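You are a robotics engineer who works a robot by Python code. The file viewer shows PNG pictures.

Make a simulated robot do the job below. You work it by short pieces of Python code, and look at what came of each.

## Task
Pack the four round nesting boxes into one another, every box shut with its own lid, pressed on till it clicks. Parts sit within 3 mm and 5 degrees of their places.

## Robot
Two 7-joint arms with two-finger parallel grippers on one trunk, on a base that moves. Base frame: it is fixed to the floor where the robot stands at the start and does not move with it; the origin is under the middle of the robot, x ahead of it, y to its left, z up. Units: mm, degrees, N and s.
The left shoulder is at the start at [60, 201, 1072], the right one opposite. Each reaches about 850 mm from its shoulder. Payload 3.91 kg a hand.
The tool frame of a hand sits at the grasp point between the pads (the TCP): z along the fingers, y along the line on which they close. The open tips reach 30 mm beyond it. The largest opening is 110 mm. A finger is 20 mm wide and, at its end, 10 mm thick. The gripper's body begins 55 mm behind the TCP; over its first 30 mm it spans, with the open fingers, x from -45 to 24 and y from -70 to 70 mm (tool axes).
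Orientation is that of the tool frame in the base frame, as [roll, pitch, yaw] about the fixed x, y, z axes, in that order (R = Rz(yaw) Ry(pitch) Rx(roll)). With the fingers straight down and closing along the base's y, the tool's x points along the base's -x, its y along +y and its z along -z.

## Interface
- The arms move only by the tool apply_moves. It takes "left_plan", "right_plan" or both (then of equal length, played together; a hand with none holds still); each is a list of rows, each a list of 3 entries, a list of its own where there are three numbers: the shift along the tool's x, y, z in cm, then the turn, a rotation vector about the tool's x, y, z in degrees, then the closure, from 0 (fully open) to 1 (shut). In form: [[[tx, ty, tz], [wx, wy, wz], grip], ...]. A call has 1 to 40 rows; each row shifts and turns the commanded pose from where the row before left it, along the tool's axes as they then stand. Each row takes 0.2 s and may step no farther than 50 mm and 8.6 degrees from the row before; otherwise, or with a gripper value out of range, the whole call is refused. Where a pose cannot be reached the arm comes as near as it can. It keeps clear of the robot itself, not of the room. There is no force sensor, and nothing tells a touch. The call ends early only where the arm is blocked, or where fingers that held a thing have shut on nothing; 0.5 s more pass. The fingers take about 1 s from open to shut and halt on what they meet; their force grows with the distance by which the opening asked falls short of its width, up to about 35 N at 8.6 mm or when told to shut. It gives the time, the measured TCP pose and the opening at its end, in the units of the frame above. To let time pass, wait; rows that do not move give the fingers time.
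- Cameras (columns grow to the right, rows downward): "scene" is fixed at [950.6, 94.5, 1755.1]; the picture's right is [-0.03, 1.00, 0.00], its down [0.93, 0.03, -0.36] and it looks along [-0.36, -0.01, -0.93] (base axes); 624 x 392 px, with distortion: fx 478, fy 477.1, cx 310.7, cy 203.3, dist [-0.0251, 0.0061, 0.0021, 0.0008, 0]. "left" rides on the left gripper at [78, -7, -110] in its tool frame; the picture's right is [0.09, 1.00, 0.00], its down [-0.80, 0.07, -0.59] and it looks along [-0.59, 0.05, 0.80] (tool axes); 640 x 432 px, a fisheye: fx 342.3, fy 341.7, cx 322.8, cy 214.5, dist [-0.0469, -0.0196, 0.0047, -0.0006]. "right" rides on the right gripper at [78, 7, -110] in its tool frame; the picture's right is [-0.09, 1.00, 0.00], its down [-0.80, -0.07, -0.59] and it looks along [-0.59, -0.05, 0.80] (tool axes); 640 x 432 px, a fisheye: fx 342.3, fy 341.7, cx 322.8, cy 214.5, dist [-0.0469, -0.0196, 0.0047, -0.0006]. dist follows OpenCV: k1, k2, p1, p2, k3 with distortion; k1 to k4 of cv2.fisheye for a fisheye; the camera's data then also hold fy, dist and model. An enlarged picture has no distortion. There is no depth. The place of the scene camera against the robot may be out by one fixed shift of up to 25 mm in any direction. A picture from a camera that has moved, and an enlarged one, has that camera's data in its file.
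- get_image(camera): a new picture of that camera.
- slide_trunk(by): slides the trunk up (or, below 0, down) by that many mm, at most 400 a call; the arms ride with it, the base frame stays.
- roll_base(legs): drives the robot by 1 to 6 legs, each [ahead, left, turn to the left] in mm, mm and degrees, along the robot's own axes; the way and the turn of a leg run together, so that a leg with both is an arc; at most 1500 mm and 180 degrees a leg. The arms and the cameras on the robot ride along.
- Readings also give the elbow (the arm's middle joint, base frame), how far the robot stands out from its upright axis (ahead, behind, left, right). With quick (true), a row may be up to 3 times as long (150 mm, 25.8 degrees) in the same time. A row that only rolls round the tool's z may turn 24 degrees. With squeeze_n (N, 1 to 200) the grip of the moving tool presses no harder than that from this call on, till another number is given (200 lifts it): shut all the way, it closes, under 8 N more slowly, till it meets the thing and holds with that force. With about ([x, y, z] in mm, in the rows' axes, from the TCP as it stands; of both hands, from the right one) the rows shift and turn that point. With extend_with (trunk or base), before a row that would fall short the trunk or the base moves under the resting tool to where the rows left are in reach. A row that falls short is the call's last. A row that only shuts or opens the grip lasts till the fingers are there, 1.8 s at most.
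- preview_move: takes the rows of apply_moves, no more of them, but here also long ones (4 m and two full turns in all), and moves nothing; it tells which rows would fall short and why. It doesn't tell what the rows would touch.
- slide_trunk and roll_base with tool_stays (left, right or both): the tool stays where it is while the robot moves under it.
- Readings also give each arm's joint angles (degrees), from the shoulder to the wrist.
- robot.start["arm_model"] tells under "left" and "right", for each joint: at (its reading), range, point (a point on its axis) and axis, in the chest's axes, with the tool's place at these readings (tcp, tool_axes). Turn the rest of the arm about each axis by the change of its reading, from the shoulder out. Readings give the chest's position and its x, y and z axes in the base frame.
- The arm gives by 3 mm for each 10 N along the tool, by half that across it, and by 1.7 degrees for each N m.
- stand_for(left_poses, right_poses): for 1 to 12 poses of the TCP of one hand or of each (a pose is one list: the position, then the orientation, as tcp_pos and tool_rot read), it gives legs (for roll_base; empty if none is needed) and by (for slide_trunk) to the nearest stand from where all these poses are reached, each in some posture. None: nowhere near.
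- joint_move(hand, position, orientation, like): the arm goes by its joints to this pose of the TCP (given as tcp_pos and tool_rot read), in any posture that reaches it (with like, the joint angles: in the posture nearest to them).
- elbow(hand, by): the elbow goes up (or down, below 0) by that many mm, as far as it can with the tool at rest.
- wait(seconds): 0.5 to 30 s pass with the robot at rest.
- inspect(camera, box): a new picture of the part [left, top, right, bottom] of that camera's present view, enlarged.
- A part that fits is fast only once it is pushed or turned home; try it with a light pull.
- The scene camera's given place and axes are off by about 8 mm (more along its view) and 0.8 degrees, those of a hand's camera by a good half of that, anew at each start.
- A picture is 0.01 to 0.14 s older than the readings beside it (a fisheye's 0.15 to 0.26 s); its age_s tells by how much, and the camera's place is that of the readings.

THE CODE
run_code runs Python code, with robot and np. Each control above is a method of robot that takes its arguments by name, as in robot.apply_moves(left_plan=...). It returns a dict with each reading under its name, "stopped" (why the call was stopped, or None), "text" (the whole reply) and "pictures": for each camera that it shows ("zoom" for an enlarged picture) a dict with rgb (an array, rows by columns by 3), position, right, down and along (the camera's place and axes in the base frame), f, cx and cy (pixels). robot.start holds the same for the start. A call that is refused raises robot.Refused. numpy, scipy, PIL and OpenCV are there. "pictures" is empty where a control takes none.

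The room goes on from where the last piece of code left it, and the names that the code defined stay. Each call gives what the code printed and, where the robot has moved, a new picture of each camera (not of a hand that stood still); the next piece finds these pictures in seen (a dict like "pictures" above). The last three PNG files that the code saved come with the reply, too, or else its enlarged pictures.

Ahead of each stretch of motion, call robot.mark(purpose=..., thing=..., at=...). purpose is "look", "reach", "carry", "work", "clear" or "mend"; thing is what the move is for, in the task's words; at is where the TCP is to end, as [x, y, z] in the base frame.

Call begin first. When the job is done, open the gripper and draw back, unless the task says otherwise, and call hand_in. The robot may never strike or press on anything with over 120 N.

Request:
begin()

```text
The code runs in /workdir/runs/start0.
t: 0.0
left_tcp_pos: [415.6, 250.9, 1109.3]
left_tool_rot: [179.9, -0.1, 179.9]
left_grip_width: 109.9
left_joint angles: [-7.2, 9.5, -1.2, 96.8, -20.3, 76.6, 11.2]
left_elbow: [115.9, 309.1, 1385.9]
right_tcp_pos: [443.0, -163.5, 1140.6]
right_tool_rot: [180.0, -0.1, -180.0]
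right_grip_width: 110.2
right_joint angles: [-15.9, 17.2, 3.4, 87.3, -20.1, 82.8, 23.1]
right_elbow: [155.3, -286.8, 1386.0]
trunk travel left (down, up): [-516.0, 74.0]
robot x, y, heading: [-1.2, 2.4, 0.2]
stands out: [492.0, 287.0, 375.0, 358.0]
chest position: [1.0, 0.2, 1072.1]
chest axes: [[1.0, 0.0, -0.0016], [0.0, 1.0, -0.0002], [0.0016, 0.0002, 1.0]]
at 0 s; pictures: scene, right, left
```

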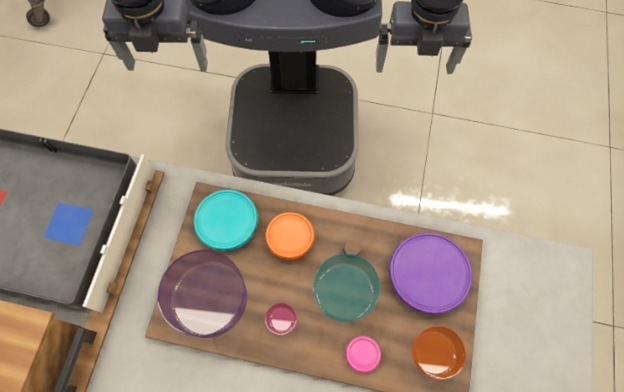

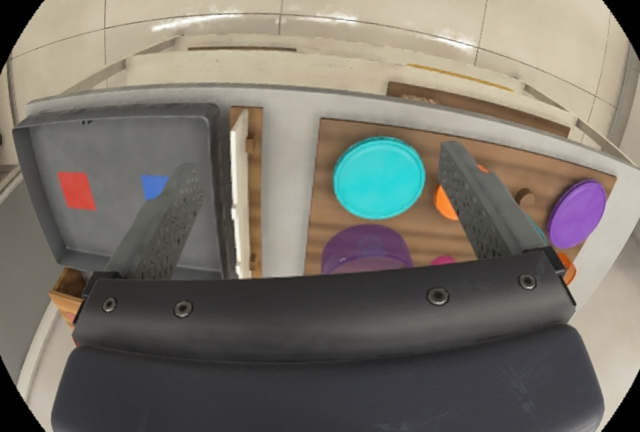

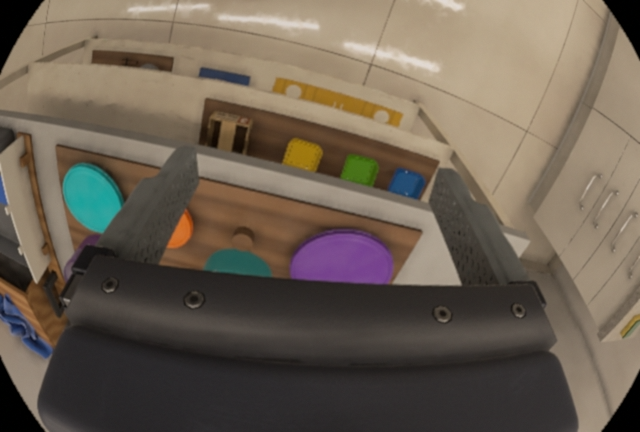

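```python
from PIL import Image
import cv2, json
print(robot.start.keys())
print(robot.start['text'] if 'text' in robot.start else '')
print(robot.start['arm_model'])
for k,p in robot.start['pictures'].items():
    print(k,{a:(b if a!='rgb' else b.shape) for a,b in p.items()})
z=robot.inspect(camera='scene',box=[140,175,330,350])
print({a:(b if a!='rgb' else b.shape) for a,b in z['pictures']['zoom'].items()})
z2=robot.inspect(camera='scene',box=[300,220,490,392])
Z1=z['pictures']['zoom'];Z2=z2['pictures']['zoom']
```

```text
dict_keys(['stopped', 'text', 't', 'left_tcp_pos', 'left_tool_rot', 'left_grip_width', 'left_joint angles', 'left_elbow', 'right_tcp_pos', 'right_tool_rot', 'right_grip_width', 'right_joint angles', 'right_elbow', 'trunk travel left (down, up)', 'robot x, y, heading', 'stands out', 'chest position', 'chest axes', 'pictures', 'arm_model'])
t: 0.0
left_tcp_pos: [415.6, 250.9, 1109.3]
left_tool_rot: [179.9, -0.1, 179.9]
left_grip_width: 109.9
left_joint angles: [-7.2, 9.5, -1.2, 96.8, -20.3, 76.6, 11.2]
left_elbow: [115.9, 309.1, 1385.9]
right_tcp_pos: [443.0, -163.5, 1140.6]
right_tool_rot: [180.0, -0.1, -180.0]
right_grip_width: 110.2
right_joint angles: [-15.9, 17.2, 3.4, 87.3, -20.1, 82.8, 23.1]
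right_elbow: [155.3, -286.8, 1386.0]
trunk travel left (down, up): [-516.0, 74.0]
robot x, y, heading: [-1.2, 2.4, 0.2]
stands out: [492.0, 287.0, 375.0, 358.0]
chest position: [1.0, 0.2, 1072.1]
chest axes: [[1.0, 0.0, -0.0016], [0.0, 1.0, -0.0002], [0.0016, 0.0002, 1.0]]
{'left': {'at': [-7.19, 9.53, -1.24, 96.84, -20.31, 76.62, 11.23], 'range': [[-129.0, 129.0], [-84.0, 118.0], [-147.0, 147.0], [2.0, 152.0], [-164.0, 164.0], [-115.0, 115.0], [-172.0, 172.0]], 'point': [[58.6, 146.1, -150.8], [58.3, 201.2, 0.4], [74.8, 233.5, 95.0], [113.4, 308.9, 316.0], [208.7, 290.0, 293.1], [411.3, 249.8, 244.4], [411.4, 249.8, 174.4]], 'axis': [[-0.0015, 0.3427, 0.9394], [0.1257, 0.932, -0.3398], [-0.1629, -0.3185, -0.9338], [0.1045, 0.9356, -0.3373], [-0.9547, 0.1894, 0.2294], [0.1947, 0.9809, 0.0005], [-0.002, -0.0001, 1.0]], 'slides': [False, False, False, False, False, False, False], 'tcp': [411.7, 249.8, 39.4], 'tool_axes': [[-1.0, -0.0001, -0.002], [-0.0001, 1.0, 0.0002], [0.002, 0.0001, -1.0]]}, 'right': {'at': [-15.92, 17.23, 3.44, 87.3, -20.05, 82.81, 23.1], 'range': [[-129.0, 129.0], [-84.0, 118.0], [-147.0, 147.0], [2.0, 152.0], [-164.0, 164.0], [-115.0, 115.0], [-172.0, 172.0]], 'point': [[58.6, -146.4, -150.9], [58.3, -201.6, 0.3], [87.1, -227.1, 94.1], [154.1, -286.6, 313.1], [245.3, -247.7, 300.8], [439.0, -165.2, 274.7], [439.1, -165.1, 204.7]], 'axis': [[0.0015, 0.3431, -0.9393], [-0.2748, 0.9033, 0.3295], [0.2834, -0.2514, 0.9255], [-0.3295, 0.8808, 0.3401], [0.913, 0.389, -0.1231], [-0.392, 0.9199, -0.0002], [0.002, 0.0007, -1.0]], 'slides': [False, False, False, False, False, False, False], 'tcp': [439.4, -165.0, 69.7], 'tool_axes': [[-1.0, 0.0003, -0.002], [0.0003, 1.0, 0.0007], [0.002, 0.0007, -1.0]]}}
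scene {'position': array([ 950.6,   94.5, 1755.1]), 'right': array([-0.0321,  0.9995,  0.    ]), 'down': array([ 0.9312,  0.0299, -0.3632]), 'along': array([-0.363 , -0.0117, -0.9317]), 'f': 478.0, 'cx': 310.7, 'cy': 203.3, 'fy': 477.1, 'dist': array([-0.0251,  0.0061,  0.0021,  0.0008,  0.    ]), 'model': 'radial', 'age_s': 0.099, 'rgb': (392, 624, 3)}
right {'position': array([ 365.4, -157.4, 1249.4]), 'right': array([0.0877, 0.9961, 0.0013]), 'down': array([ 0.8017, -0.0713,  0.5934]), 'along': array([ 0.5912, -0.051 , -0.805 ]), 'f': 342.3, 'cx': 322.8, 'cy': 214.5, 'fy': 341.7, 'dist': array([-0.0469, -0.0196,  0.0047, -0.0006]), 'model': 'fisheye', 'age_s': 0.26, 'rgb': (432, 640, 3)}
left {'position': array([ 337.6,  243.1, 1220.8]), 'right': array([-8.88e-02,  9.96e-01, -1.00e-04]), 'down': array([0.8012, 0.0714, 0.594 ]), 'along': array([ 0.5917,  0.0527, -0.8045]), 'f': 342.3, 'cx': 322.8, 'cy': 214.5, 'fy': 341.7, 'dist': array([-0.0469, -0.0196,  0.0047, -0.0006]), 'model': 'fisheye', 'age_s': 0.234, 'rgb': (432, 640, 3)}
{'position': array([ 950.6,   94.5, 1755.1]), 'right': array([-0.0321,  0.9995,  0.    ]), 'down': array([ 0.9312,  0.0299, -0.3632]), 'along': array([-0.363 , -0.0117, -0.9317]), 'f': 1054.5, 'cx': 479.9, 'cy': 63.1, 'age_s': 0.099, 'rgb': (388, 624, 3)}
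at 0 s; pictures: 002_zoom.png, 003_zoom.png
```

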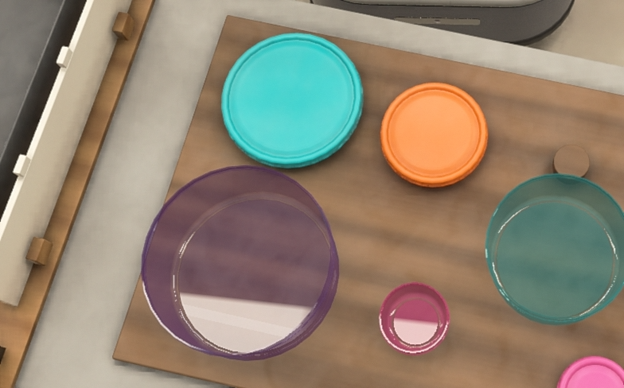

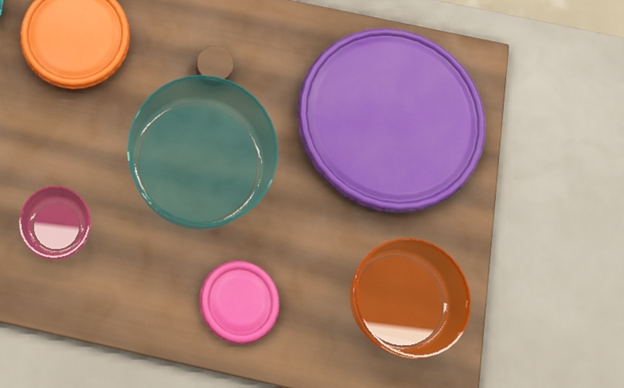

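```python
def zoom(cam,box,name=None):
    z=robot.inspect(camera=cam,box=box)['pictures']['zoom']
    if name: Image.fromarray(z['rgb']).save(name+'.png')
    return z
A=zoom('right',[310,120,470,280],'a')
B=zoom('left',[190,200,410,300],'b')
C=zoom('right',[490,160,620,290],'c')
```

```text
at 0 s; pictures: a.png, b.png, c.png
```

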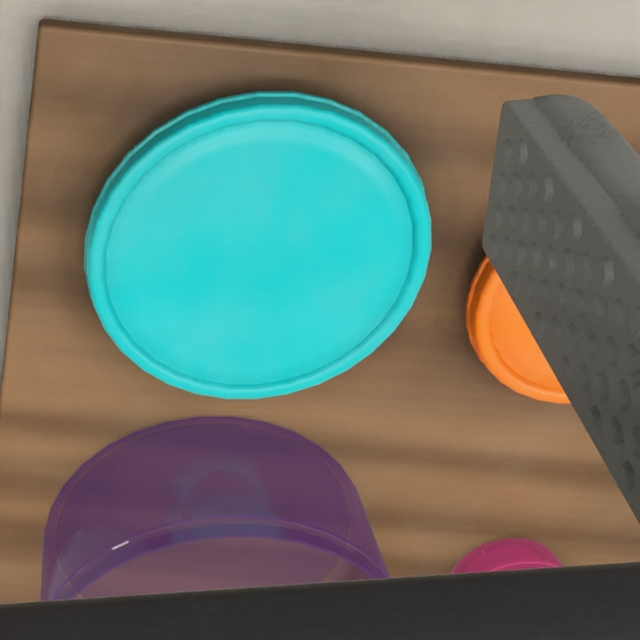

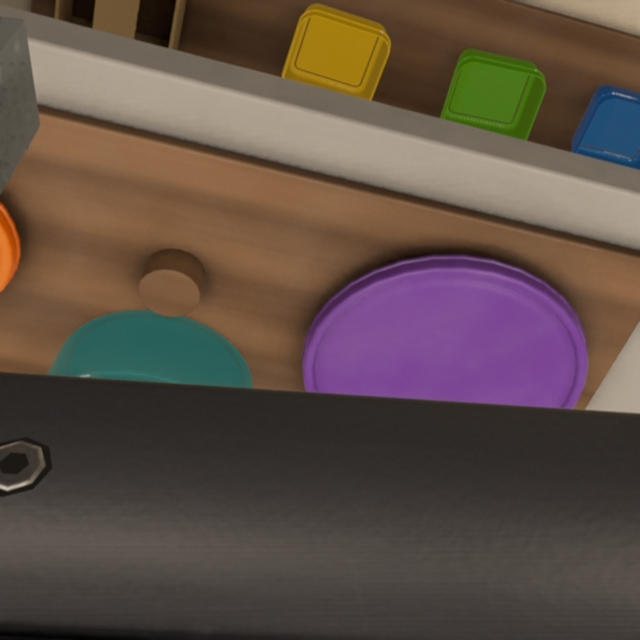

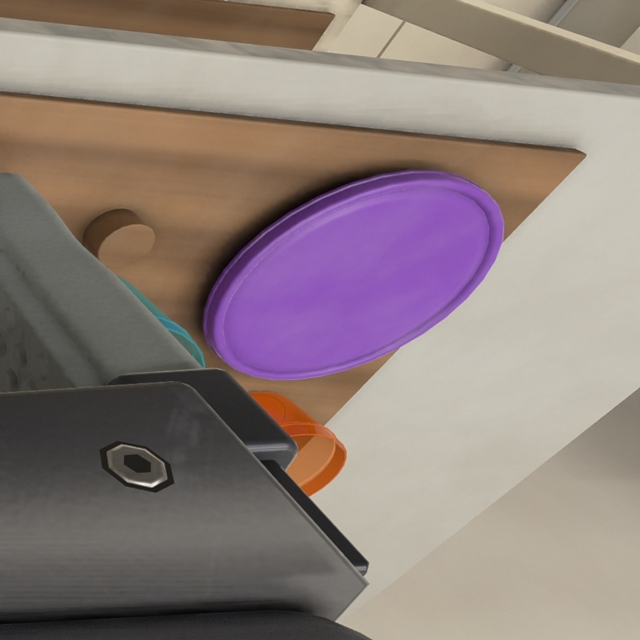

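```python
S={}
boxes={'tl':[186,180,266,260],'ol':[255,200,325,270],'vl':[381,225,481,325],'pl':[334,325,394,385],
'vb':[152,243,252,343],'pb':[251,288,311,348],'tb':[301,235,391,325],'ob':[404,317,474,387]}
for k,b in boxes.items():
    S[k]=zoom('scene',b)
    print(k,S[k]['rgb'].shape,S[k]['f'],S[k]['cx'],S[k]['cy'])
def mont(lst,name,cols=2):
    h=max(a.shape[0] for a in lst);w=max(a.shape[1] for a in lst)
    rows=(len(lst)+cols-1)//cols
    M=np.zeros((rows*h,cols*w,3),np.uint8)
    for i,a in enumerate(lst):
        M[(i//cols)*h:(i//cols)*h+a.shape[0],(i%cols)*w:(i%cols)*w+a.shape[1]]=a
    Image.fromarray(M).save(name+'.png')
mont([S[k]['rgb'] for k in ['tl','ol','vl','pl']],'a')
mont([S[k]['rgb'] for k in ['vb','pb','tb','ob']],'b')
```

```text
tl (388, 624, 3) 2310.9 722.2 113.6
ol (388, 624, 3) 2646.0 426.6 18.4
vl (388, 624, 3) 1847.2 -154.0 -83.7
pl (388, 624, 3) 3076.9 -31.4 -785.2
vb (388, 624, 3) 1845.7 732.9 -153.6
pb (388, 624, 3) 3081.2 503.9 -547.2
tb (388, 624, 3) 2057.1 160.0 -136.5
ob (388, 624, 3) 2629.9 -395.6 -626.9
at 0 s; pictures: a.png, b.png
```

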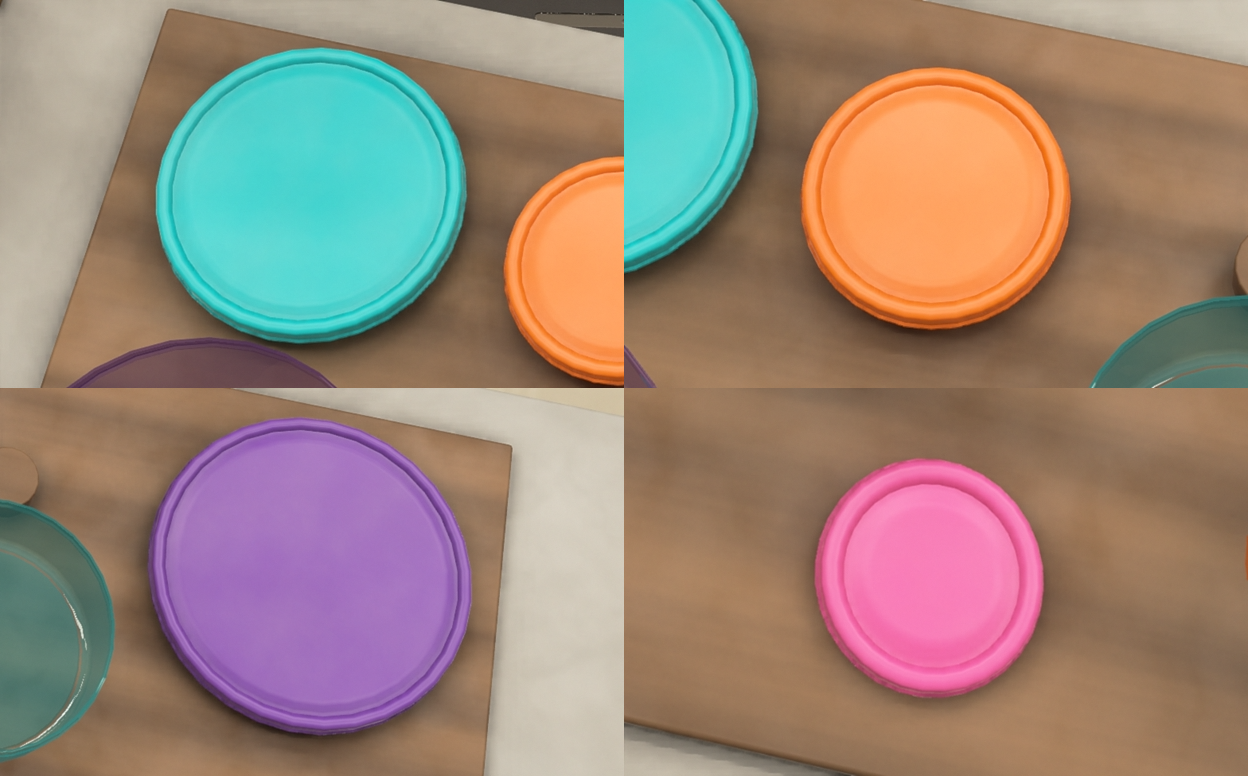

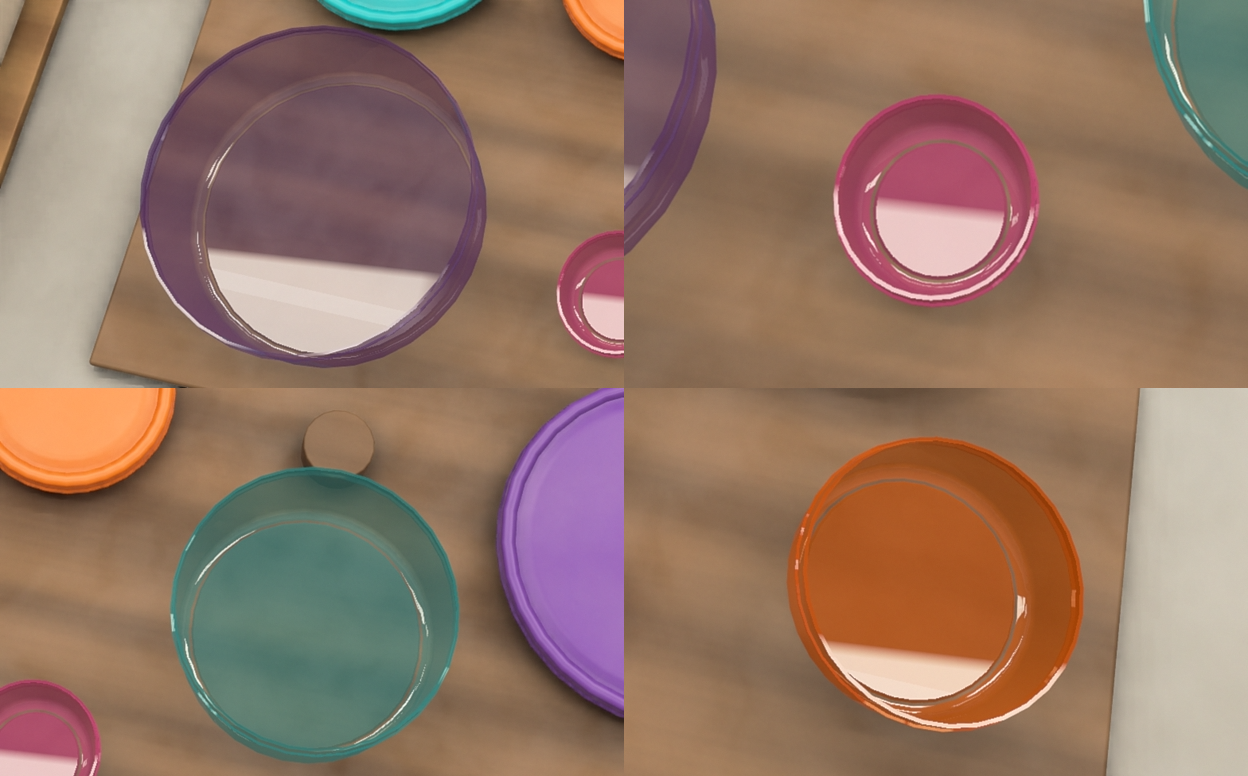

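```python
from scipy.spatial.transform import Rotation as Rot
from scipy.optimize import least_squares
np.set_printoptions(precision=1,suppress=True,linewidth=160)
def camR(p):
    R=np.array([p['right'],p['down'],p['along']],float)
    u,s,vt=np.linalg.svd(R); return u@vt
def ray(p,uv):
    uv=np.array(uv,float).reshape(-1,1,2)
    K=np.array([[p['f'],0,p['cx']],[0,p.get('fy',p['f']),p['cy']],[0,0,1.]])
    m=p.get('model')
    if m=='fisheye': n=cv2.fisheye.undistortPoints(uv,K,np.array(p['dist'],float))
    elif m=='radial': n=cv2.undistortPoints(uv,K,np.array(p['dist'],float))
    else: n=(uv-[p['cx'],p['cy']])/p['f']
    n=n.reshape(-1,2); d=np.c_[n,np.ones(len(n))]@camR(p)
    return d/np.linalg.norm(d,axis=1)[:,None]
def proj(p,X):
    X=np.array(X,float).reshape(-1,3); c=(X-p['position'])@camR(p).T
    K=np.array([[p['f'],0,p['cx']],[0,p.get('fy',p['f']),p['cy']],[0,0,1.]])
    m=p.get('model')
    if m=='fisheye':
        r=np.hypot(c[:,0],c[:,1]); th=np.arctan2(r,c[:,2]); k=p['dist']
        td=th*(1+k[0]*th**2+k[1]*th**4+k[2]*th**6+k[3]*th**8)
        return np.c_[K[0,0]*td*c[:,0]/r+K[0,2],K[1,1]*td*c[:,1]/r+K[1,2]]
    if m=='radial': return cv2.projectPoints(c,np.zeros(3),np.zeros(3),K,np.array(p['dist'],float))[0].reshape(-1,2)
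    return c[:,:2]/c[:,2:]*p['f']+[p['cx'],p['cy']]
def onz(p,uv,z):
    d=ray(p,uv);o=np.array(p['position']);return o+d*((z-o[2])/d[:,2:])
def tri(obs):
    Am=np.zeros((3,3));b=np.zeros(3)
    for p,uv in obs:
        d=ray(p,uv)[0];M=np.eye(3)-np.outer(d,d);Am+=M;b+=M@p['position']
    X=np.linalg.solve(Am,b)
    return X,[round(float(np.linalg.norm(np.cross(X-p['position'],ray(p,uv)[0]))),1) for p,uv in obs]
print(tri([(S['tl'],(168,9)),(A,(42,20))]))
print(tri([(S['vl'],(512,58)),(C,(585,153))]))
print(tri([(S['tb'],(338,56)),(B,(169,293)),(C,(126,243))]))
print(tri([(B,(169,293)),(C,(126,243))]))
D=zoom('left',[45,135,145,245],'a')
E=zoom('left',[340,200,440,300],'b')
print({a:(b if a!='rgb' else b.shape) for a,b in D.items()})
```

```text
(array([ 532.1, -172.7,  790.9]), [1.0, 1.0])
(array([648.6, 443.7, 808.8]), [3.9, 3.9])
(array([679.3, 162.1, 837.3]), [8.8, 10.9, 8.8])
(array([664.1, 154.9, 852.7]), [4.5, 4.5])
{'position': array([ 337.6,  243.1, 1220.8]), 'right': array([-0.1,  1. , -0. ]), 'down': array([0.8, 0.1, 0.6]), 'along': array([ 0.6,  0.1, -0.8]), 'f': 1079.5, 'cx': 1269.7, 'cy': 434.4, 'age_s': 0.234, 'rgb': (640, 640, 3)}
at 0 s; pictures: a.png, b.png
```

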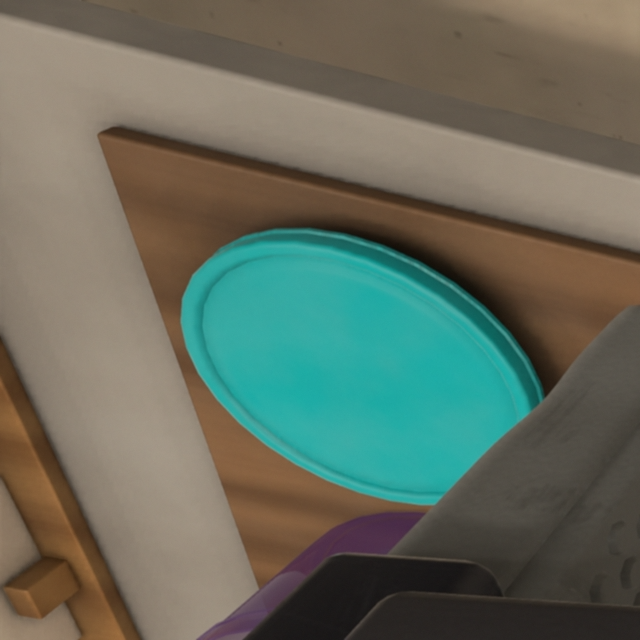

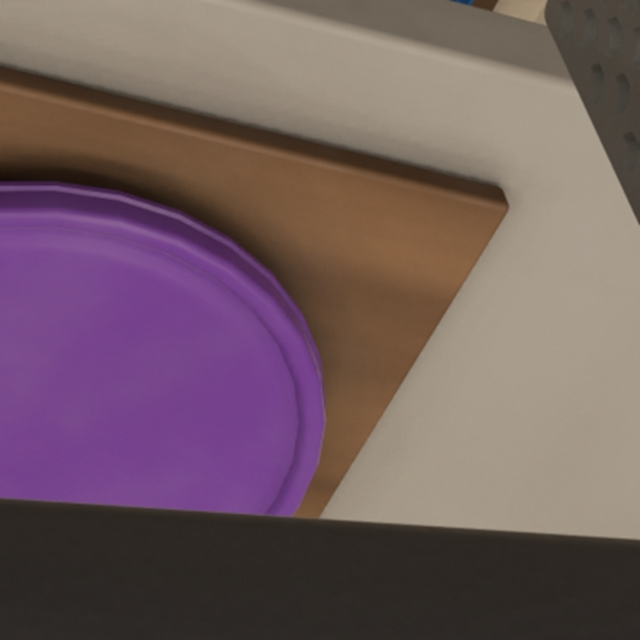

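```python
P0=robot.start['pictures']
F1=zoom('scene',[95,10,215,85]);F2=zoom('scene',[360,10,480,85])
F3=zoom('scene',[380,80,490,150]);F4=zoom('scene',[524,280,624,360])
mont([F1['rgb'],F2['rgb'],F3['rgb'],F4['rgb']],'a')
Image.fromarray(P0['left']['rgb']).resize((1280,864),Image.LANCZOS).save('b.png')
Image.fromarray(P0['right']['rgb']).resize((1280,864),Image.LANCZOS).save('c.png')
```

```text
at 0 s; pictures: a.png, b.png, c.png
```

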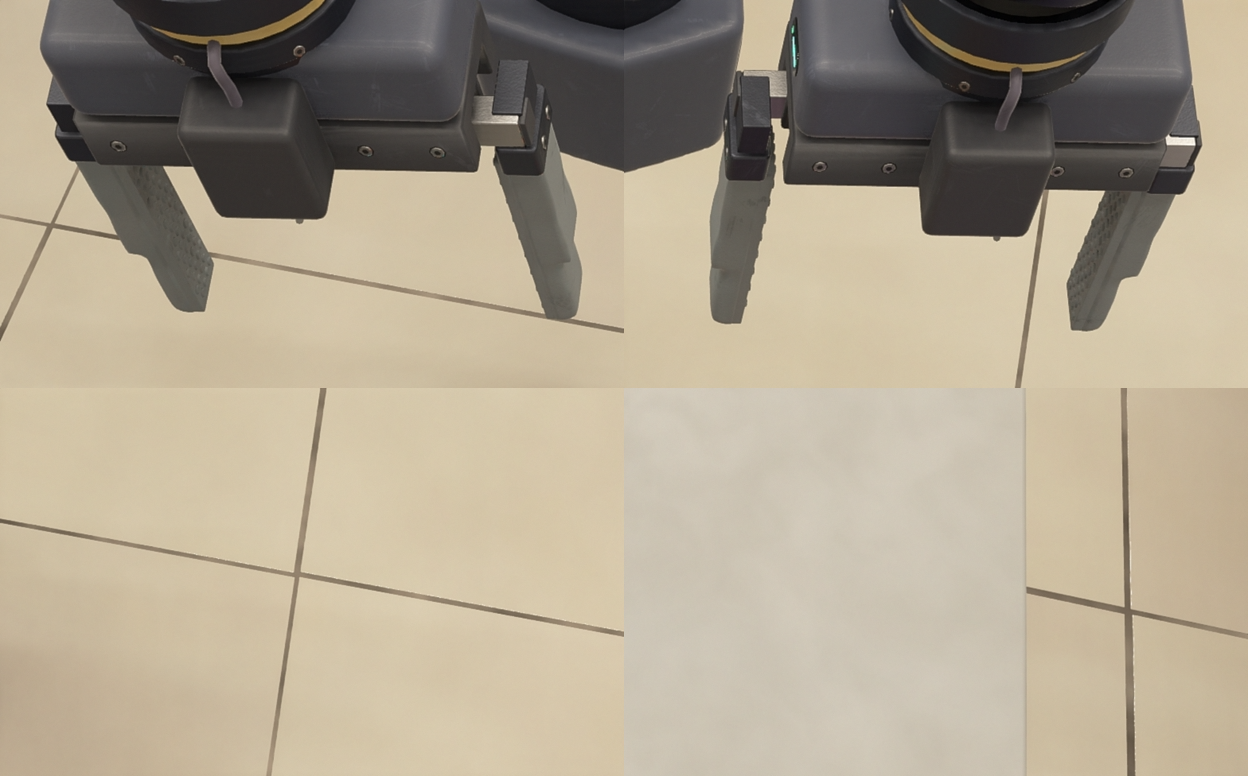

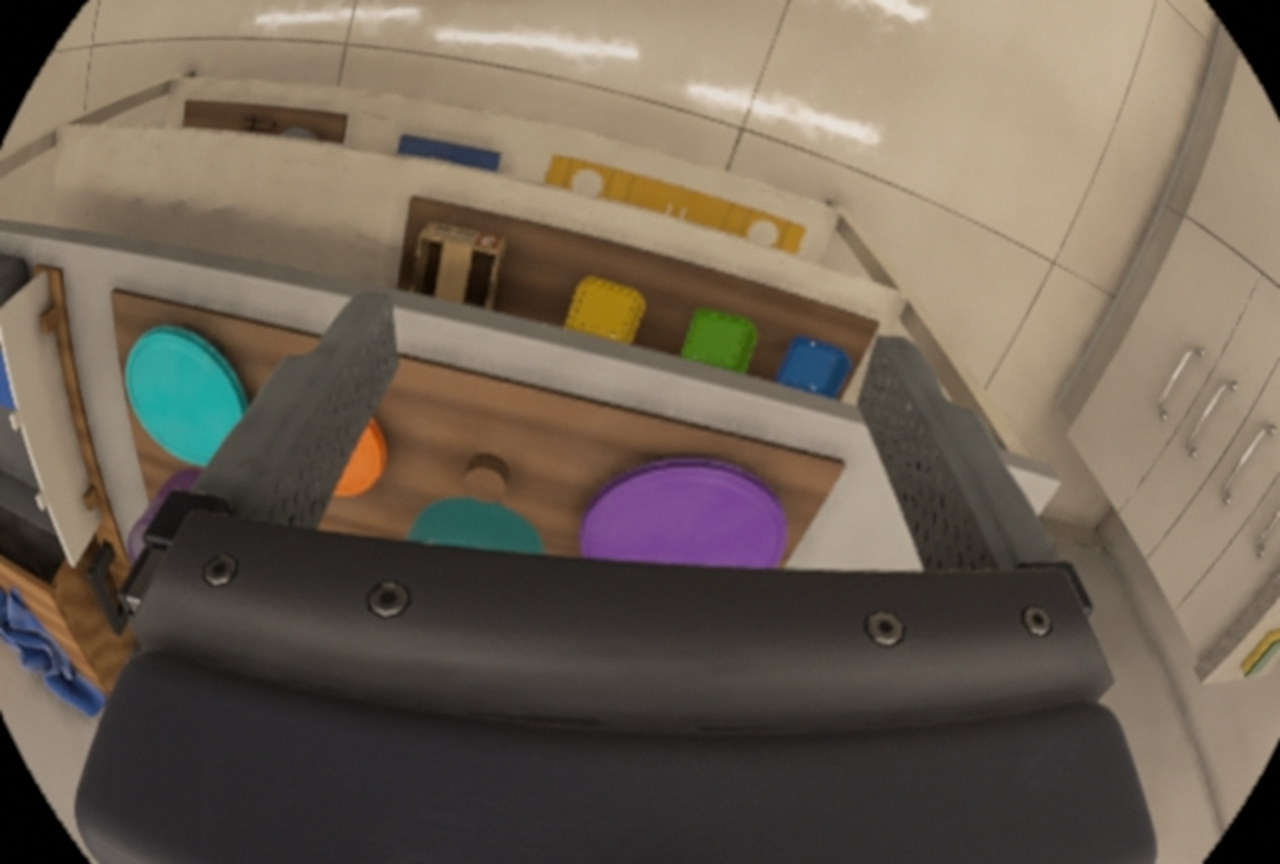

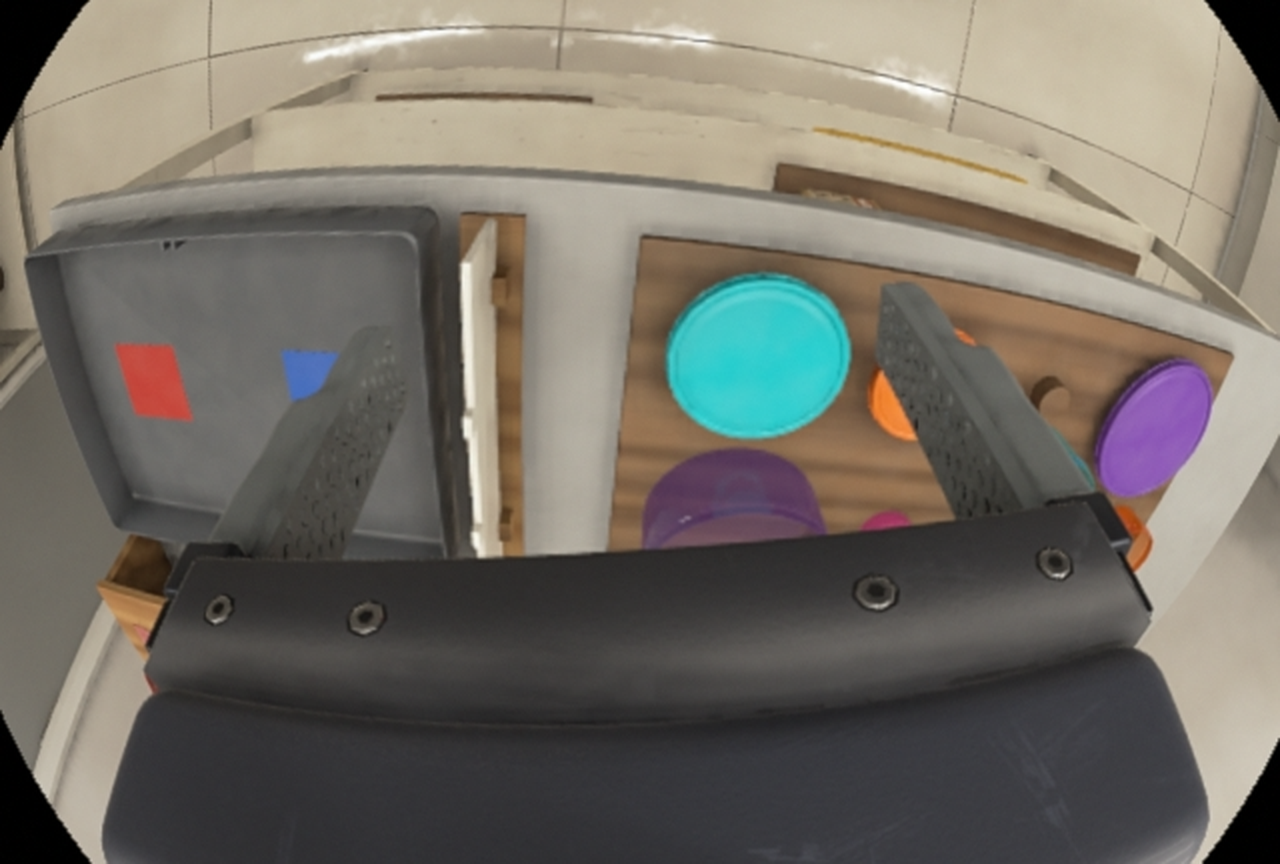

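```python
from PIL import ImageDraw
def patch(cam,u,v,half=50):
    W,H=(624,392) if cam=='scene' else (640,432)
    l=int(min(max(u-half,0),W-2*half));t=int(min(max(v-half,0),H-2*half))
    return zoom(cam,[l,t,l+2*half,t+2*half])
def patches(lst,base,name,cols=4,sz=75,half=50):
    out=[];ims=[]
    for cam,u,v in lst:
        z=patch(cam,u,v,half); d=ray(base[cam],(u,v))[0]
        c=np.round(proj(z,z['position']+1000*d)[0]).astype(int)
        im=Image.fromarray(z['rgb']).crop((c[0]-sz,c[1]-sz,c[0]+sz,c[1]+sz)).resize((4*sz,4*sz),Image.BICUBIC)
        q=dict(z);q['f']=z['f']*2;q['cx']=(z['cx']-(c[0]-sz)+.5)*2-.5;q['cy']=(z['cy']-(c[1]-sz)+.5)*2-.5;q['rgb']=np.array(im);q['cam']=cam
        out.append(q);ims.append(q['rgb'])
    mont(ims,name,cols);return out
Q=patches([('left',46,22),('left',174,20),('left',372,64),('left',527,131),('right',105,29),('right',280,14),('right',478,47),('right',595,96),
 ('left',110,285),('left',194,299),('left',442,314),('left',518,310),('right',109,304),('right',183,309),('right',438,296),('right',527,281)],P0,'a')
Q2=patches([('left',188,160),('left',442,180),('right',190,175),('right',450,155)],P0,'b',cols=2,sz=150)
```

```text
at 0 s; pictures: a.png, b.png
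```

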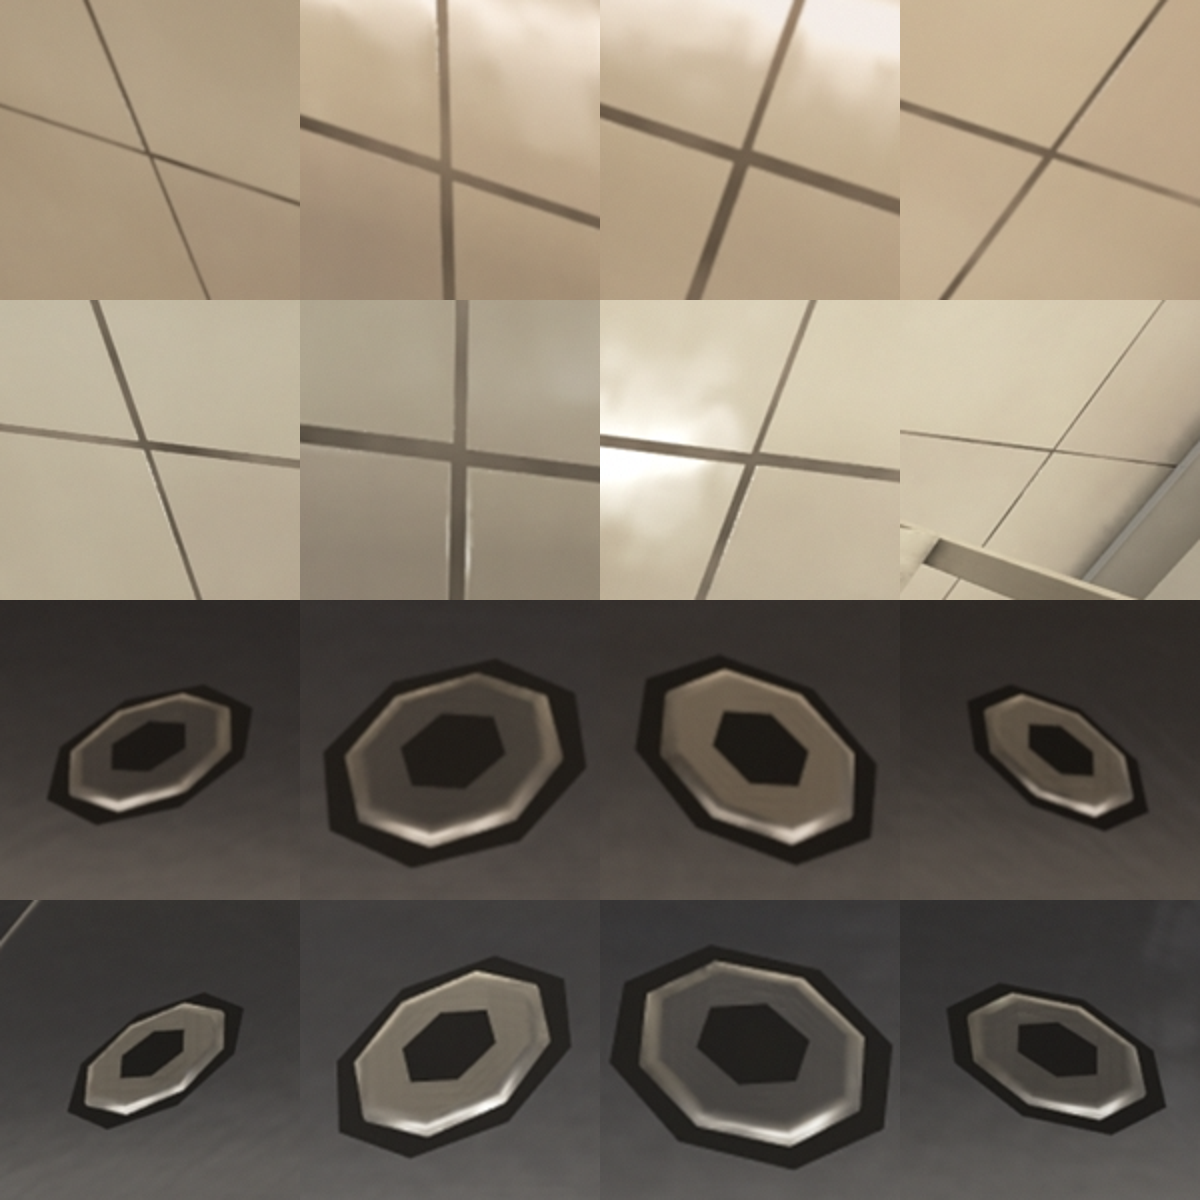

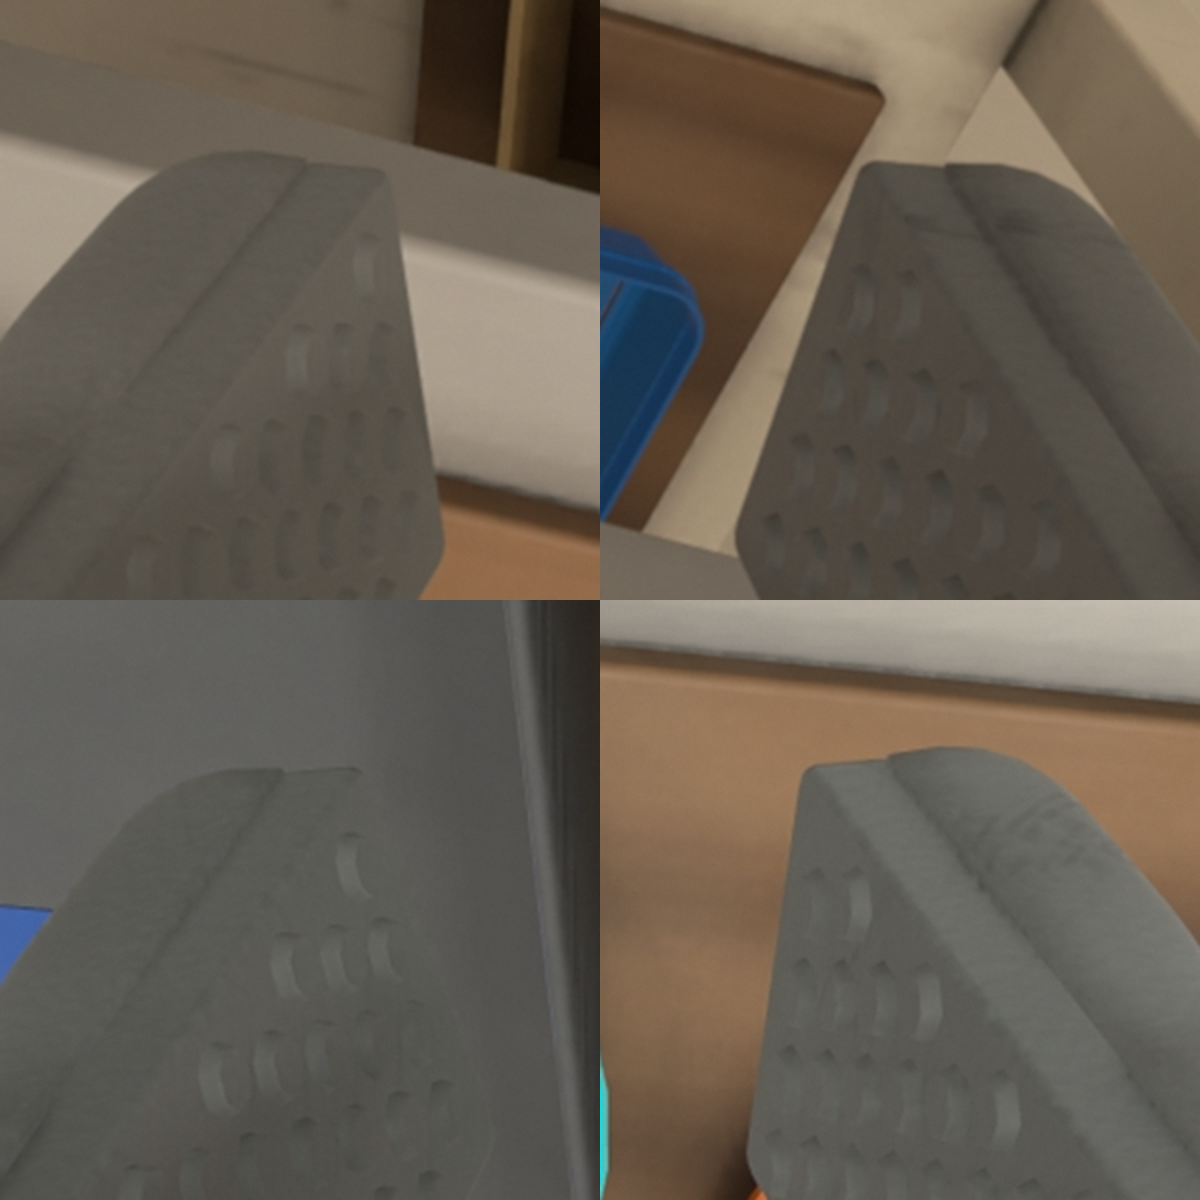

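```python
def Rm(rpy): return Rot.from_euler('xyz',rpy,degrees=True).as_matrix()
def tag(p,cam,st):
    p['cam']=cam; p['st']={k:v for k,v in st.items() if k not in('pictures','text','arm_model')}; return p
st0=robot.start
for k in P0: tag(P0[k],k,st0)
for p in list(S.values())+[F1,F2,F3,F4,Z1,Z2]: tag(p,'scene',st0)
for p in (A,C): tag(p,'right',st0)
for p in (B,D,E): tag(p,'left',st0)
for p in Q+Q2: tag(p,p['cam'],st0)
def corr(p,cal=None):
    cal=cal or CAL
    c=cal[p['cam']];R=camR(p);q=dict(p)
    q['position']=np.array(p['position'])+c[:3]@R
    R2=Rot.from_rotvec(np.radians(c[3:6])).as_matrix()@R
    q['right'],q['down'],q['along']=R2;return q
def T2B(st,h,x): return np.array(st[h+'_tcp_pos'])+np.array(x,float)@Rm(st[h+'_tool_rot']).T
# variables: name -> (init, sigma or None)
V={'scene':(np.zeros(6),[15,15,18,.6,.6,.6]),'left':(np.zeros(6),[3,3,4,.35,.35,.35]),'right':(np.zeros(6),[3,3,4,.35,.35,.35]),
'grid':(np.array([600,400,800,10.]),None),'screw':(np.array([18,25,47,-58.]),None),'tip':(np.array([10,0.5,30.]),[1,1,1]),
'c1':(np.array([535,-172.]),None),'c2':(np.array([648,443.]),None),'zb':(np.array([810.]),None),'peg':(np.array([670,160,840.]),None)}
for q,uv in [(Q[0],(150,155)),(Q[1],(146,173)),(Q[2],(145,157)),(Q[3],(151,153)),(Q[4],(146,145)),(Q[5],(160,155)),(Q[6],(155,158)),(Q[7],(153,152)),(F1,(52,225)),(F3,(297,186)),(F4,(504,223))]:
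    print(q['cam'],onz(q,uv,0))
```

```text
left [[  255.7 -1044.8     0. ]]
left [[ 406.  -304.7    0. ]]
left [[555.2 436.9   0. ]]
left [[ 703.4 1175.7    0. ]]
right [[  249.6 -1050.7     0. ]]
right [[ 395.5 -306.3    0. ]]
right [[539.7 432.3   0. ]]
right [[ 683.2 1161.7    0. ]]
scene [[-433.9 -889.6    0. ]]
scene [[-162.8  578.5   -0. ]]
scene [[ 705.9 1179.8   -0. ]]
at 0 s; pictures: none, as the robot has not moved
```

```python
V['grid']=(np.array([400,-305,755,11.3]),None)
def G(i,j):
    def f(v,p):
        x,y,s,a=v['grid'];a=np.radians(a)
        return np.array([x+s*(j*np.sin(a)+i*np.cos(a)),y+s*(j*np.cos(a)-i*np.sin(a)),0])
    return f
def SC(h,sx,k):
    def f(v,p):
        x,y1,y2,z=v['screw'];return T2B(p['st'],h,[sx*x,[-y2,-y1,y1,y2][k],z])
    return f
def TIP(h,sx,sy):
    def f(v,p):
        a,e,z=v['tip'];return T2B(p['st'],h,[sx*a,sy*(p['st'][h+'_grip_width']/2+e),z])
    return f
def BC(n): return lambda v,p: np.r_[v[n],v['zb']]
def PT(n): return lambda v,p: v[n]
OBS=[]
for q,uv,g in [(Q[0],(150,155),(0,-1)),(Q[1],(146,173),(0,0)),(Q[2],(145,157),(0,1)),(Q[3],(151,153),(0,2)),(Q[4],(146,145),(0,-1)),(Q[5],(160,155),(0,0)),(Q[6],(155,158),(0,1)),(Q[7],(153,152),(0,2)),(F1,(52,225),(-1,-1+0)),(F3,(297,186),(-1,1)),(F4,(504,223),(0,2))]:
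    OBS.append((q,uv,G(*g),0.06))
for i,uv in enumerate([(149,146),(153,151),(161,149),(161,150),(153,153),(149,146),(153,144),(157,149)]):
    OBS.append((Q[8+i],uv,SC(Q[8+i]['cam'],1,i%4),0.06))
for q,uv,sx,sy in [(Q2[0],(388,170),1,-1),(Q2[0],(445,552),-1,-1),(Q2[1],(264,161),1,1),(Q2[1],(134,538),-1,1),(Q2[2],(361,167),1,-1),(Q2[2],(497,537),-1,-1),(Q2[3],(204,167),1,1),(Q2[3],(146,560),-1,1)]:
    OBS.append((q,uv,TIP(q['cam'],sx,sy),0.1))
for uv,k in [((118,146),0),((366,151),2),((437,152),3)]: OBS.append((F1,uv,SC('right',-1,k),0.08))
for uv,k in [((196,166),0),((265,168),1),((433,171),2),((502,173),3)]: OBS.append((F2,uv,SC('left',-1,k),0.08))
for q,h,uv,sx,sy in [(F1,'right',(206,311),-1,-1),(F1,'right',(213,260),1,-1),(F1,'right',(546,318),-1,1),(F2,'left',(117,323),-1,-1),(F2,'left',(448,330),-1,1),(F2,'left',(443,283),1,1)]:
    OBS.append((q,uv,TIP(h,sx,sy),0.1))
for q,uv,f in [(S['tl'],(168,9),BC('c1')),(A,(40,22),BC('c1')),(D,(99,134),BC('c1')),(S['vl'],(512,58),BC('c2')),(C,(586,154),BC('c2')),(E,(509,207),BC('c2')),(S['tb'],(338,56),PT('peg')),(B,(169,293),PT('peg')),(C,(126,243),PT('peg'))]:
    OBS.append((q,uv,f,0.06))
CIRC=[]  # (picture, uv array, fn(v,p)->(centre,normal,radius), sigma deg)
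def circres(pc,d,c,n,r):
    # angular distance (deg) of rays d from a 3D circle
    o=np.array(pc['position']);t=((c-o)@n)/(d@n);X=o+d*t[:,None];e=X-c;rad=np.linalg.norm(e,axis=1);u=e/rad[:,None]
    tg=np.cross(n,u);m=np.cross(d,tg);m/=np.linalg.norm(m,axis=1)[:,None]
    return np.degrees((rad-r)*np.abs((u*m).sum(1))/t)
def solve(V,OBS,CIRC=[],extra=None,verbose=True):
    ks=list(V);idx=np.cumsum([0]+[len(V[k][0]) for k in ks])
    un=lambda x:{k:x[idx[i]:idx[i+1]] for i,k in enumerate(ks)}
    pre=[ray(p,uv)[0]@camR(p).T for p,uv,f,s in OBS]
    prec=[ray(p,uv)@camR(p).T for p,uv,f,s in CIRC]
    def res(x,show=False):
        v=un(x);r=[]
        for (p,uv,f,s),dc in zip(OBS,pre):
            q=corr(p,v);w=np.array([q['right'],q['down'],q['along']])@(f(v,p)-q['position']);w/=np.linalg.norm(w)
            e=np.degrees(w-dc)/s;r.append(e)
            if show and np.linalg.norm(e)>2: print('out',p['cam'],uv,e)
        for (p,uv,f,s),dc in zip(CIRC,prec):
            q=corr(p,v);e=circres(q,dc@np.array([q['right'],q['down'],q['along']]),*f(v,p))/s;r.append(e)
            if show: print('circ',p['cam'],len(e),round(float(e.mean()*s),3),round(float(e.std()*s),3))
        for k in ks:
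            if V[k][1] is not None: r.append((v[k]-V[k][0])/np.array(V[k][1]))
        if extra: r.append(extra(v))
        return np.concatenate(r)
    x0=np.concatenate([np.array(globals().get('CAL',{}).get(k,V[k][0]),float) for k in ks])
    s=least_squares(res,x0,loss='soft_l1',f_scale=2,x_scale='jac');res(s.x,verbose)
    sd=un(np.sqrt(np.diag(np.linalg.pinv(s.jac.T@s.jac))));v=un(s.x)
    if verbose:
        for k in ks: print(k,np.round(v[k],2).tolist(),np.round(sd[k],2).tolist())
    return v
CAL=solve(V,OBS)
```

```text
scene [-13.07, -11.64, 2.02, -0.38, -0.4, -0.57] [1.2, 1.64, 1.63, 0.12, 0.07, 0.07]
left [2.77, -1.63, 6.81, -0.22, -0.28, 0.14] [0.12, 0.74, 1.18, 0.15, 0.06, 0.05]
right [1.62, 0.46, 6.33, 0.27, -0.33, -0.25] [0.12, 0.74, 1.18, 0.15, 0.05, 0.05]
grid [405.74, -295.2, 750.98, 11.11] [3.02, 1.18, 0.93, 0.06]
screw [23.41, 25.16, 45.82, -64.85] [0.63, 0.24, 0.44, 1.25]
tip [9.65, 0.75, 29.25] [0.13, 0.35, 1.02]
c1 [525.02, -168.76] [0.9, 0.54]
c2 [642.82, 428.16] [1.12, 0.84]
zb [827.32] [1.29]
peg [669.99, 160.47, 845.91] [1.04, 0.57, 1.44]
at 0 s; pictures: none, as the robot has not moved
```

```python
def circ3(c,r,n=90,nrm=(0,0,1),a0=0,a1=360):
    a=np.radians(np.linspace(a0,a1,n));nrm=np.array(nrm,float);nrm/=np.linalg.norm(nrm)
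    e1=np.array([1,0,0.])-nrm*nrm[0];e1/=np.linalg.norm(e1);e2=np.cross(nrm,e1)
    return np.array(c,float)+r*(np.outer(np.cos(a),e1)+np.outer(np.sin(a),e2))
def fitc(X):
    M=np.c_[2*X[:,:2],np.ones(len(X))];s=np.linalg.lstsq(M,(X[:,:2]**2).sum(1),rcond=None)[0]
    r=np.sqrt(s[2]+s[0]**2+s[1]**2);return np.array([s[0],s[1],r,(np.linalg.norm(X[:,:2]-s[:2],axis=1)-r).std()])
def fitmulti(obs,x0):
    pre=[(corr(p),ray(corr(p),uv)) for p,uv in obs]
    f=lambda x:np.concatenate([circres(q,d,x[:3],np.array([0,0,1.]),x[3]) for q,d in pre])
    s=least_squares(f,np.array(x0,float));return s.x,round(float(s.fun.std()),3)
# inner edge of the lids' raised rim
print('teal lid groove',fitmulti([(S['tl'],[(173,195),(320,63),(446,190),(305,321)]),(A,[(105,255),(262,120),(413,232),(245,383)]),(D,[(201,320),(290,256),(400,489)])],[610,-80,860,55]))
print('purple lid groove',fitmulti([(S['vl'],[(165,175),(300,43),(458,198),(322,328)]),(C,[(224,335),(488,230),(285,367)]),(E,[(300,420),(265,514),(250,305)]),(B,[(315,375),(577,365)])],[720,320,860,70]))
for k,uv,zs in [('tl',[(156,200),(320,47),(466,190)],[855]),('ol',[(178,200),(314,67),(446,198)],[835,855]),('vl',[(149,170),(300,30),(472,200)],[855]),('pl',[(192,188),(300,71),(420,190)],[835]),
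 ('vb',[(141,200),(315,26),(476,195),(200,328),(300,357)],[890,910]),('pb',[(210,198),(312,95),(415,198),(312,301)],[850,860]),('tb',[(171,222),(315,79),(459,220),(315,362)],[880,900]),('ob',[(172,190),(310,49),(459,205),(320,341)],[860,880])]:
    for z in zs: print(k,z,fitc(onz(corr(S[k]),uv,z)))
for k,uv in [('vb',[(204,225),(340,84),(470,190),(320,355)]),('pb',[(250,210),(316,141),(384,210),(316,279)]),('tb',[(194,250),(308,135),(420,245),(305,361)]),('ob',[(179,200),(280,92),(392,205),(290,314)])]:
    print('floor',k,fitc(onz(corr(S[k]),uv,829.5)))
print('peg',fitc(onz(corr(S['tb']),[(303,56),(338,22),(374,56)],846)))
```

```text
teal lid groove (array([615.5, -95.4, 848.1,  57.2]), 0.03)
purple lid groove (array([715.2, 312.7, 846.9,  73. ]), 0.05)
tl 855 [618.1 -93.3  64.1   0. ]
ol 835 [642.2  35.8  49.    0. ]
ol 855 [648.6  36.7  47.9   0. ]
vl 855 [718.7 310.   80.    0. ]
pl 835 [871.1 179.   32.7   0. ]
vb 890 [ 771.2 -119.5   78.5    0.3]
vb 910 [ 775.1 -114.9   76.7    0.3]
pb 850 [811.4  25.7  29.4   0.2]
pb 860 [812.8  26.3  29.1   0.2]
tb 880 [752.7 146.3  61.6   0.3]
tb 900 [757.  144.8  60.2   0.3]
ob 860 [866.  314.5  46.3   0.5]
ob 880 [867.6 309.3  45.3   0.5]
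floor vb [ 774.  -117.6   67.2    0.5]
floor pb [812.2  25.9  19.9   0.1]
floor tb [755.2 146.4  51.2   0. ]
floor ob [866.7 312.2  35.9   0. ]
peg [670.7 160.3  16.3   0. ]
at 0 s; pictures: none, as the robot has not moved
```

```python
ang=np.radians(11.12);U=np.array([np.cos(ang),-np.sin(ang),0]);Vv=np.array([np.sin(ang),np.cos(ang),0]);EZ=np.array([0,0,1.])
def uv_(X): X=np.array(X,float).reshape(-1,3);return np.c_[X@U,X@Vv,X[:,2]]
sc=corr(P0['scene']);rc=corr(P0['right']);lc=corr(P0['left'])
print('table edge',uv_(onz(sc,[(160,162),(400,209),(592,248)],821)))
print('table edge r',uv_(onz(rc,[(280,89),(400,103)],821)))
print('base front z250',uv_(onz(sc,[(250,173),(290,178),(335,176)],250)),onz(sc,[(290,178),(228,130),(358,130),(330,66)],250))
print('base low',onz(sc,[(320,194)],50))
X,e=tri([(sc,(142,155)),(rc,(231,132))]);print('partition top near',uv_(X),e)
print('partition top far',uv_(onz(sc,[(83,306)],X[2])))
print('partition foot',uv_(onz(rc,[(246,109),(262,107)],835)))
X,e=tri([(lc,(418,103)),(rc,(521,79))]);print('leg foot',uv_(X),e)
X,e=tri([(lc,(206,98)),(rc,(389,82))]);print('shelf board',uv_(X),e)
rot=[180,0,180-11.12]
pos={'pb':[812,26],'pl':[871,179],'ob':[866.7,312],'ol':[646,36.3],'tb':[755,146],'tl':[615.5,-95.4],'vb':[773.5,-117.3],'vl':[715.2,312.7]}
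def P(k,z,dv=0): return list(np.r_[pos[k],z]+dv*Vv)+rot
L=[P('pl',860),P('pb',870),P('pb',940),P('ob',880),P('ob',960),P('ol',868),P('tl',865,95),P('vb',990,95),P('vb',900,95),P('vl',865,110)]
R=[P('ol',868),P('tl',865,-95),P('tb',900,-95),P('tb',990,-95),P('vb',900,-95),P('vl',865,-110),P('vl',960,-110)]
r=robot.stand_for(left_poses=L,right_poses=R);print(r)
```

```text
table edge [[ 517.  -159.   821. ]
 [ 514.4  370.1  821. ]
 [ 514.5  768.1  821. ]]
table edge r [[ 513.7 -120.   821. ]
 [ 514.8   36.3  821. ]]
base front z250 [[253.8 -93.4 250. ]
 [242.8  47.2 250. ]
 [201.9 198.1 250. ]] [[ 247.3   -0.5  250. ]
 [  60.4 -232.1  250. ]
 [  50.5  238.5  250. ]
 [-230.9  135.7  250. ]]
base low [[221.3 107.3  50. ]]
partition top near [[ 543.3 -164.3  901.6]] [0.5, 0.5]
partition top far [[ 852.6 -164.2  901.6]]
partition foot [[ 539.1 -160.8  835. ]
 [ 535.3 -140.1  835. ]]
leg foot [[522.2 735.4  60.6]] [1.7, 1.7]
shelf board [[570.7 102.4 450.7]] [1.1, 1.1]
{'stopped': None, 'text': 'legs: [[225.0, 75.0, 0.0]]\nby: 0.0', 'legs': [[225.0, 75.0, 0.0]], 'by': 0.0, 'pictures': {}}
at 0 s; pictures: scene
```

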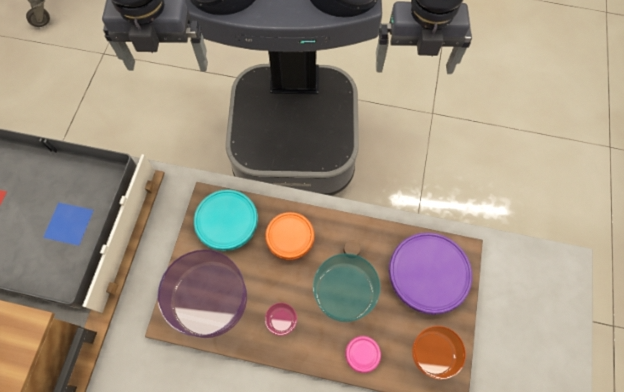

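```python
goal=200*U+215*Vv
d=goal[:2]-np.array(st0['robot x, y, heading'][:2]);h0=st0['robot x, y, heading'][2];turn=-11.12-h0
a=np.radians(h0+turn/2);leg=[float(d[0]*np.cos(a)+d[1]*np.sin(a)),float(-d[0]*np.sin(a)+d[1]*np.cos(a)),turn]
print(leg)
robot.mark(purpose='reach',thing='the nesting boxes and their lids',at=(goal+416*U+249*Vv+1109*EZ).tolist())
ST=robot.roll_base(legs=[leg]);print(ST['text'])
```

```text
[221.6522353749536, 191.95186406956603, -11.319999999999999]
t: 2.4
left_tcp_pos: [695.9, 331.3, 1109.8]
left_tool_rot: [180.0, -0.1, 168.6]
left_grip_width: 109.9
left_joint angles: [-7.2, 9.6, -1.3, 96.7, -20.3, 76.8, 11.2]
left_elbow: [414.6, 447.8, 1387.5]
right_tcp_pos: [641.3, -80.8, 1139.9]
right_tool_rot: [-180.0, 0.0, 168.6]
right_grip_width: 110.2
right_joint angles: [-15.9, 17.3, 3.4, 87.2, -20.0, 82.9, 23.1]
right_elbow: [335.3, -144.9, 1385.0]
trunk travel left (down, up): [-516.0, 74.0]
robot x, y, heading: [237.6, 166.7, -11.6]
stands out: [493.0, 287.0, 376.0, 358.0]
chest position: [240.9, 167.0, 1072.8]
chest axes: [[0.9803, -0.1975, -0.0018], [0.1975, 0.9803, -0.0003], [0.0018, 0.0, 1.0]]
at 2 s; pictures: scene, right, left
```

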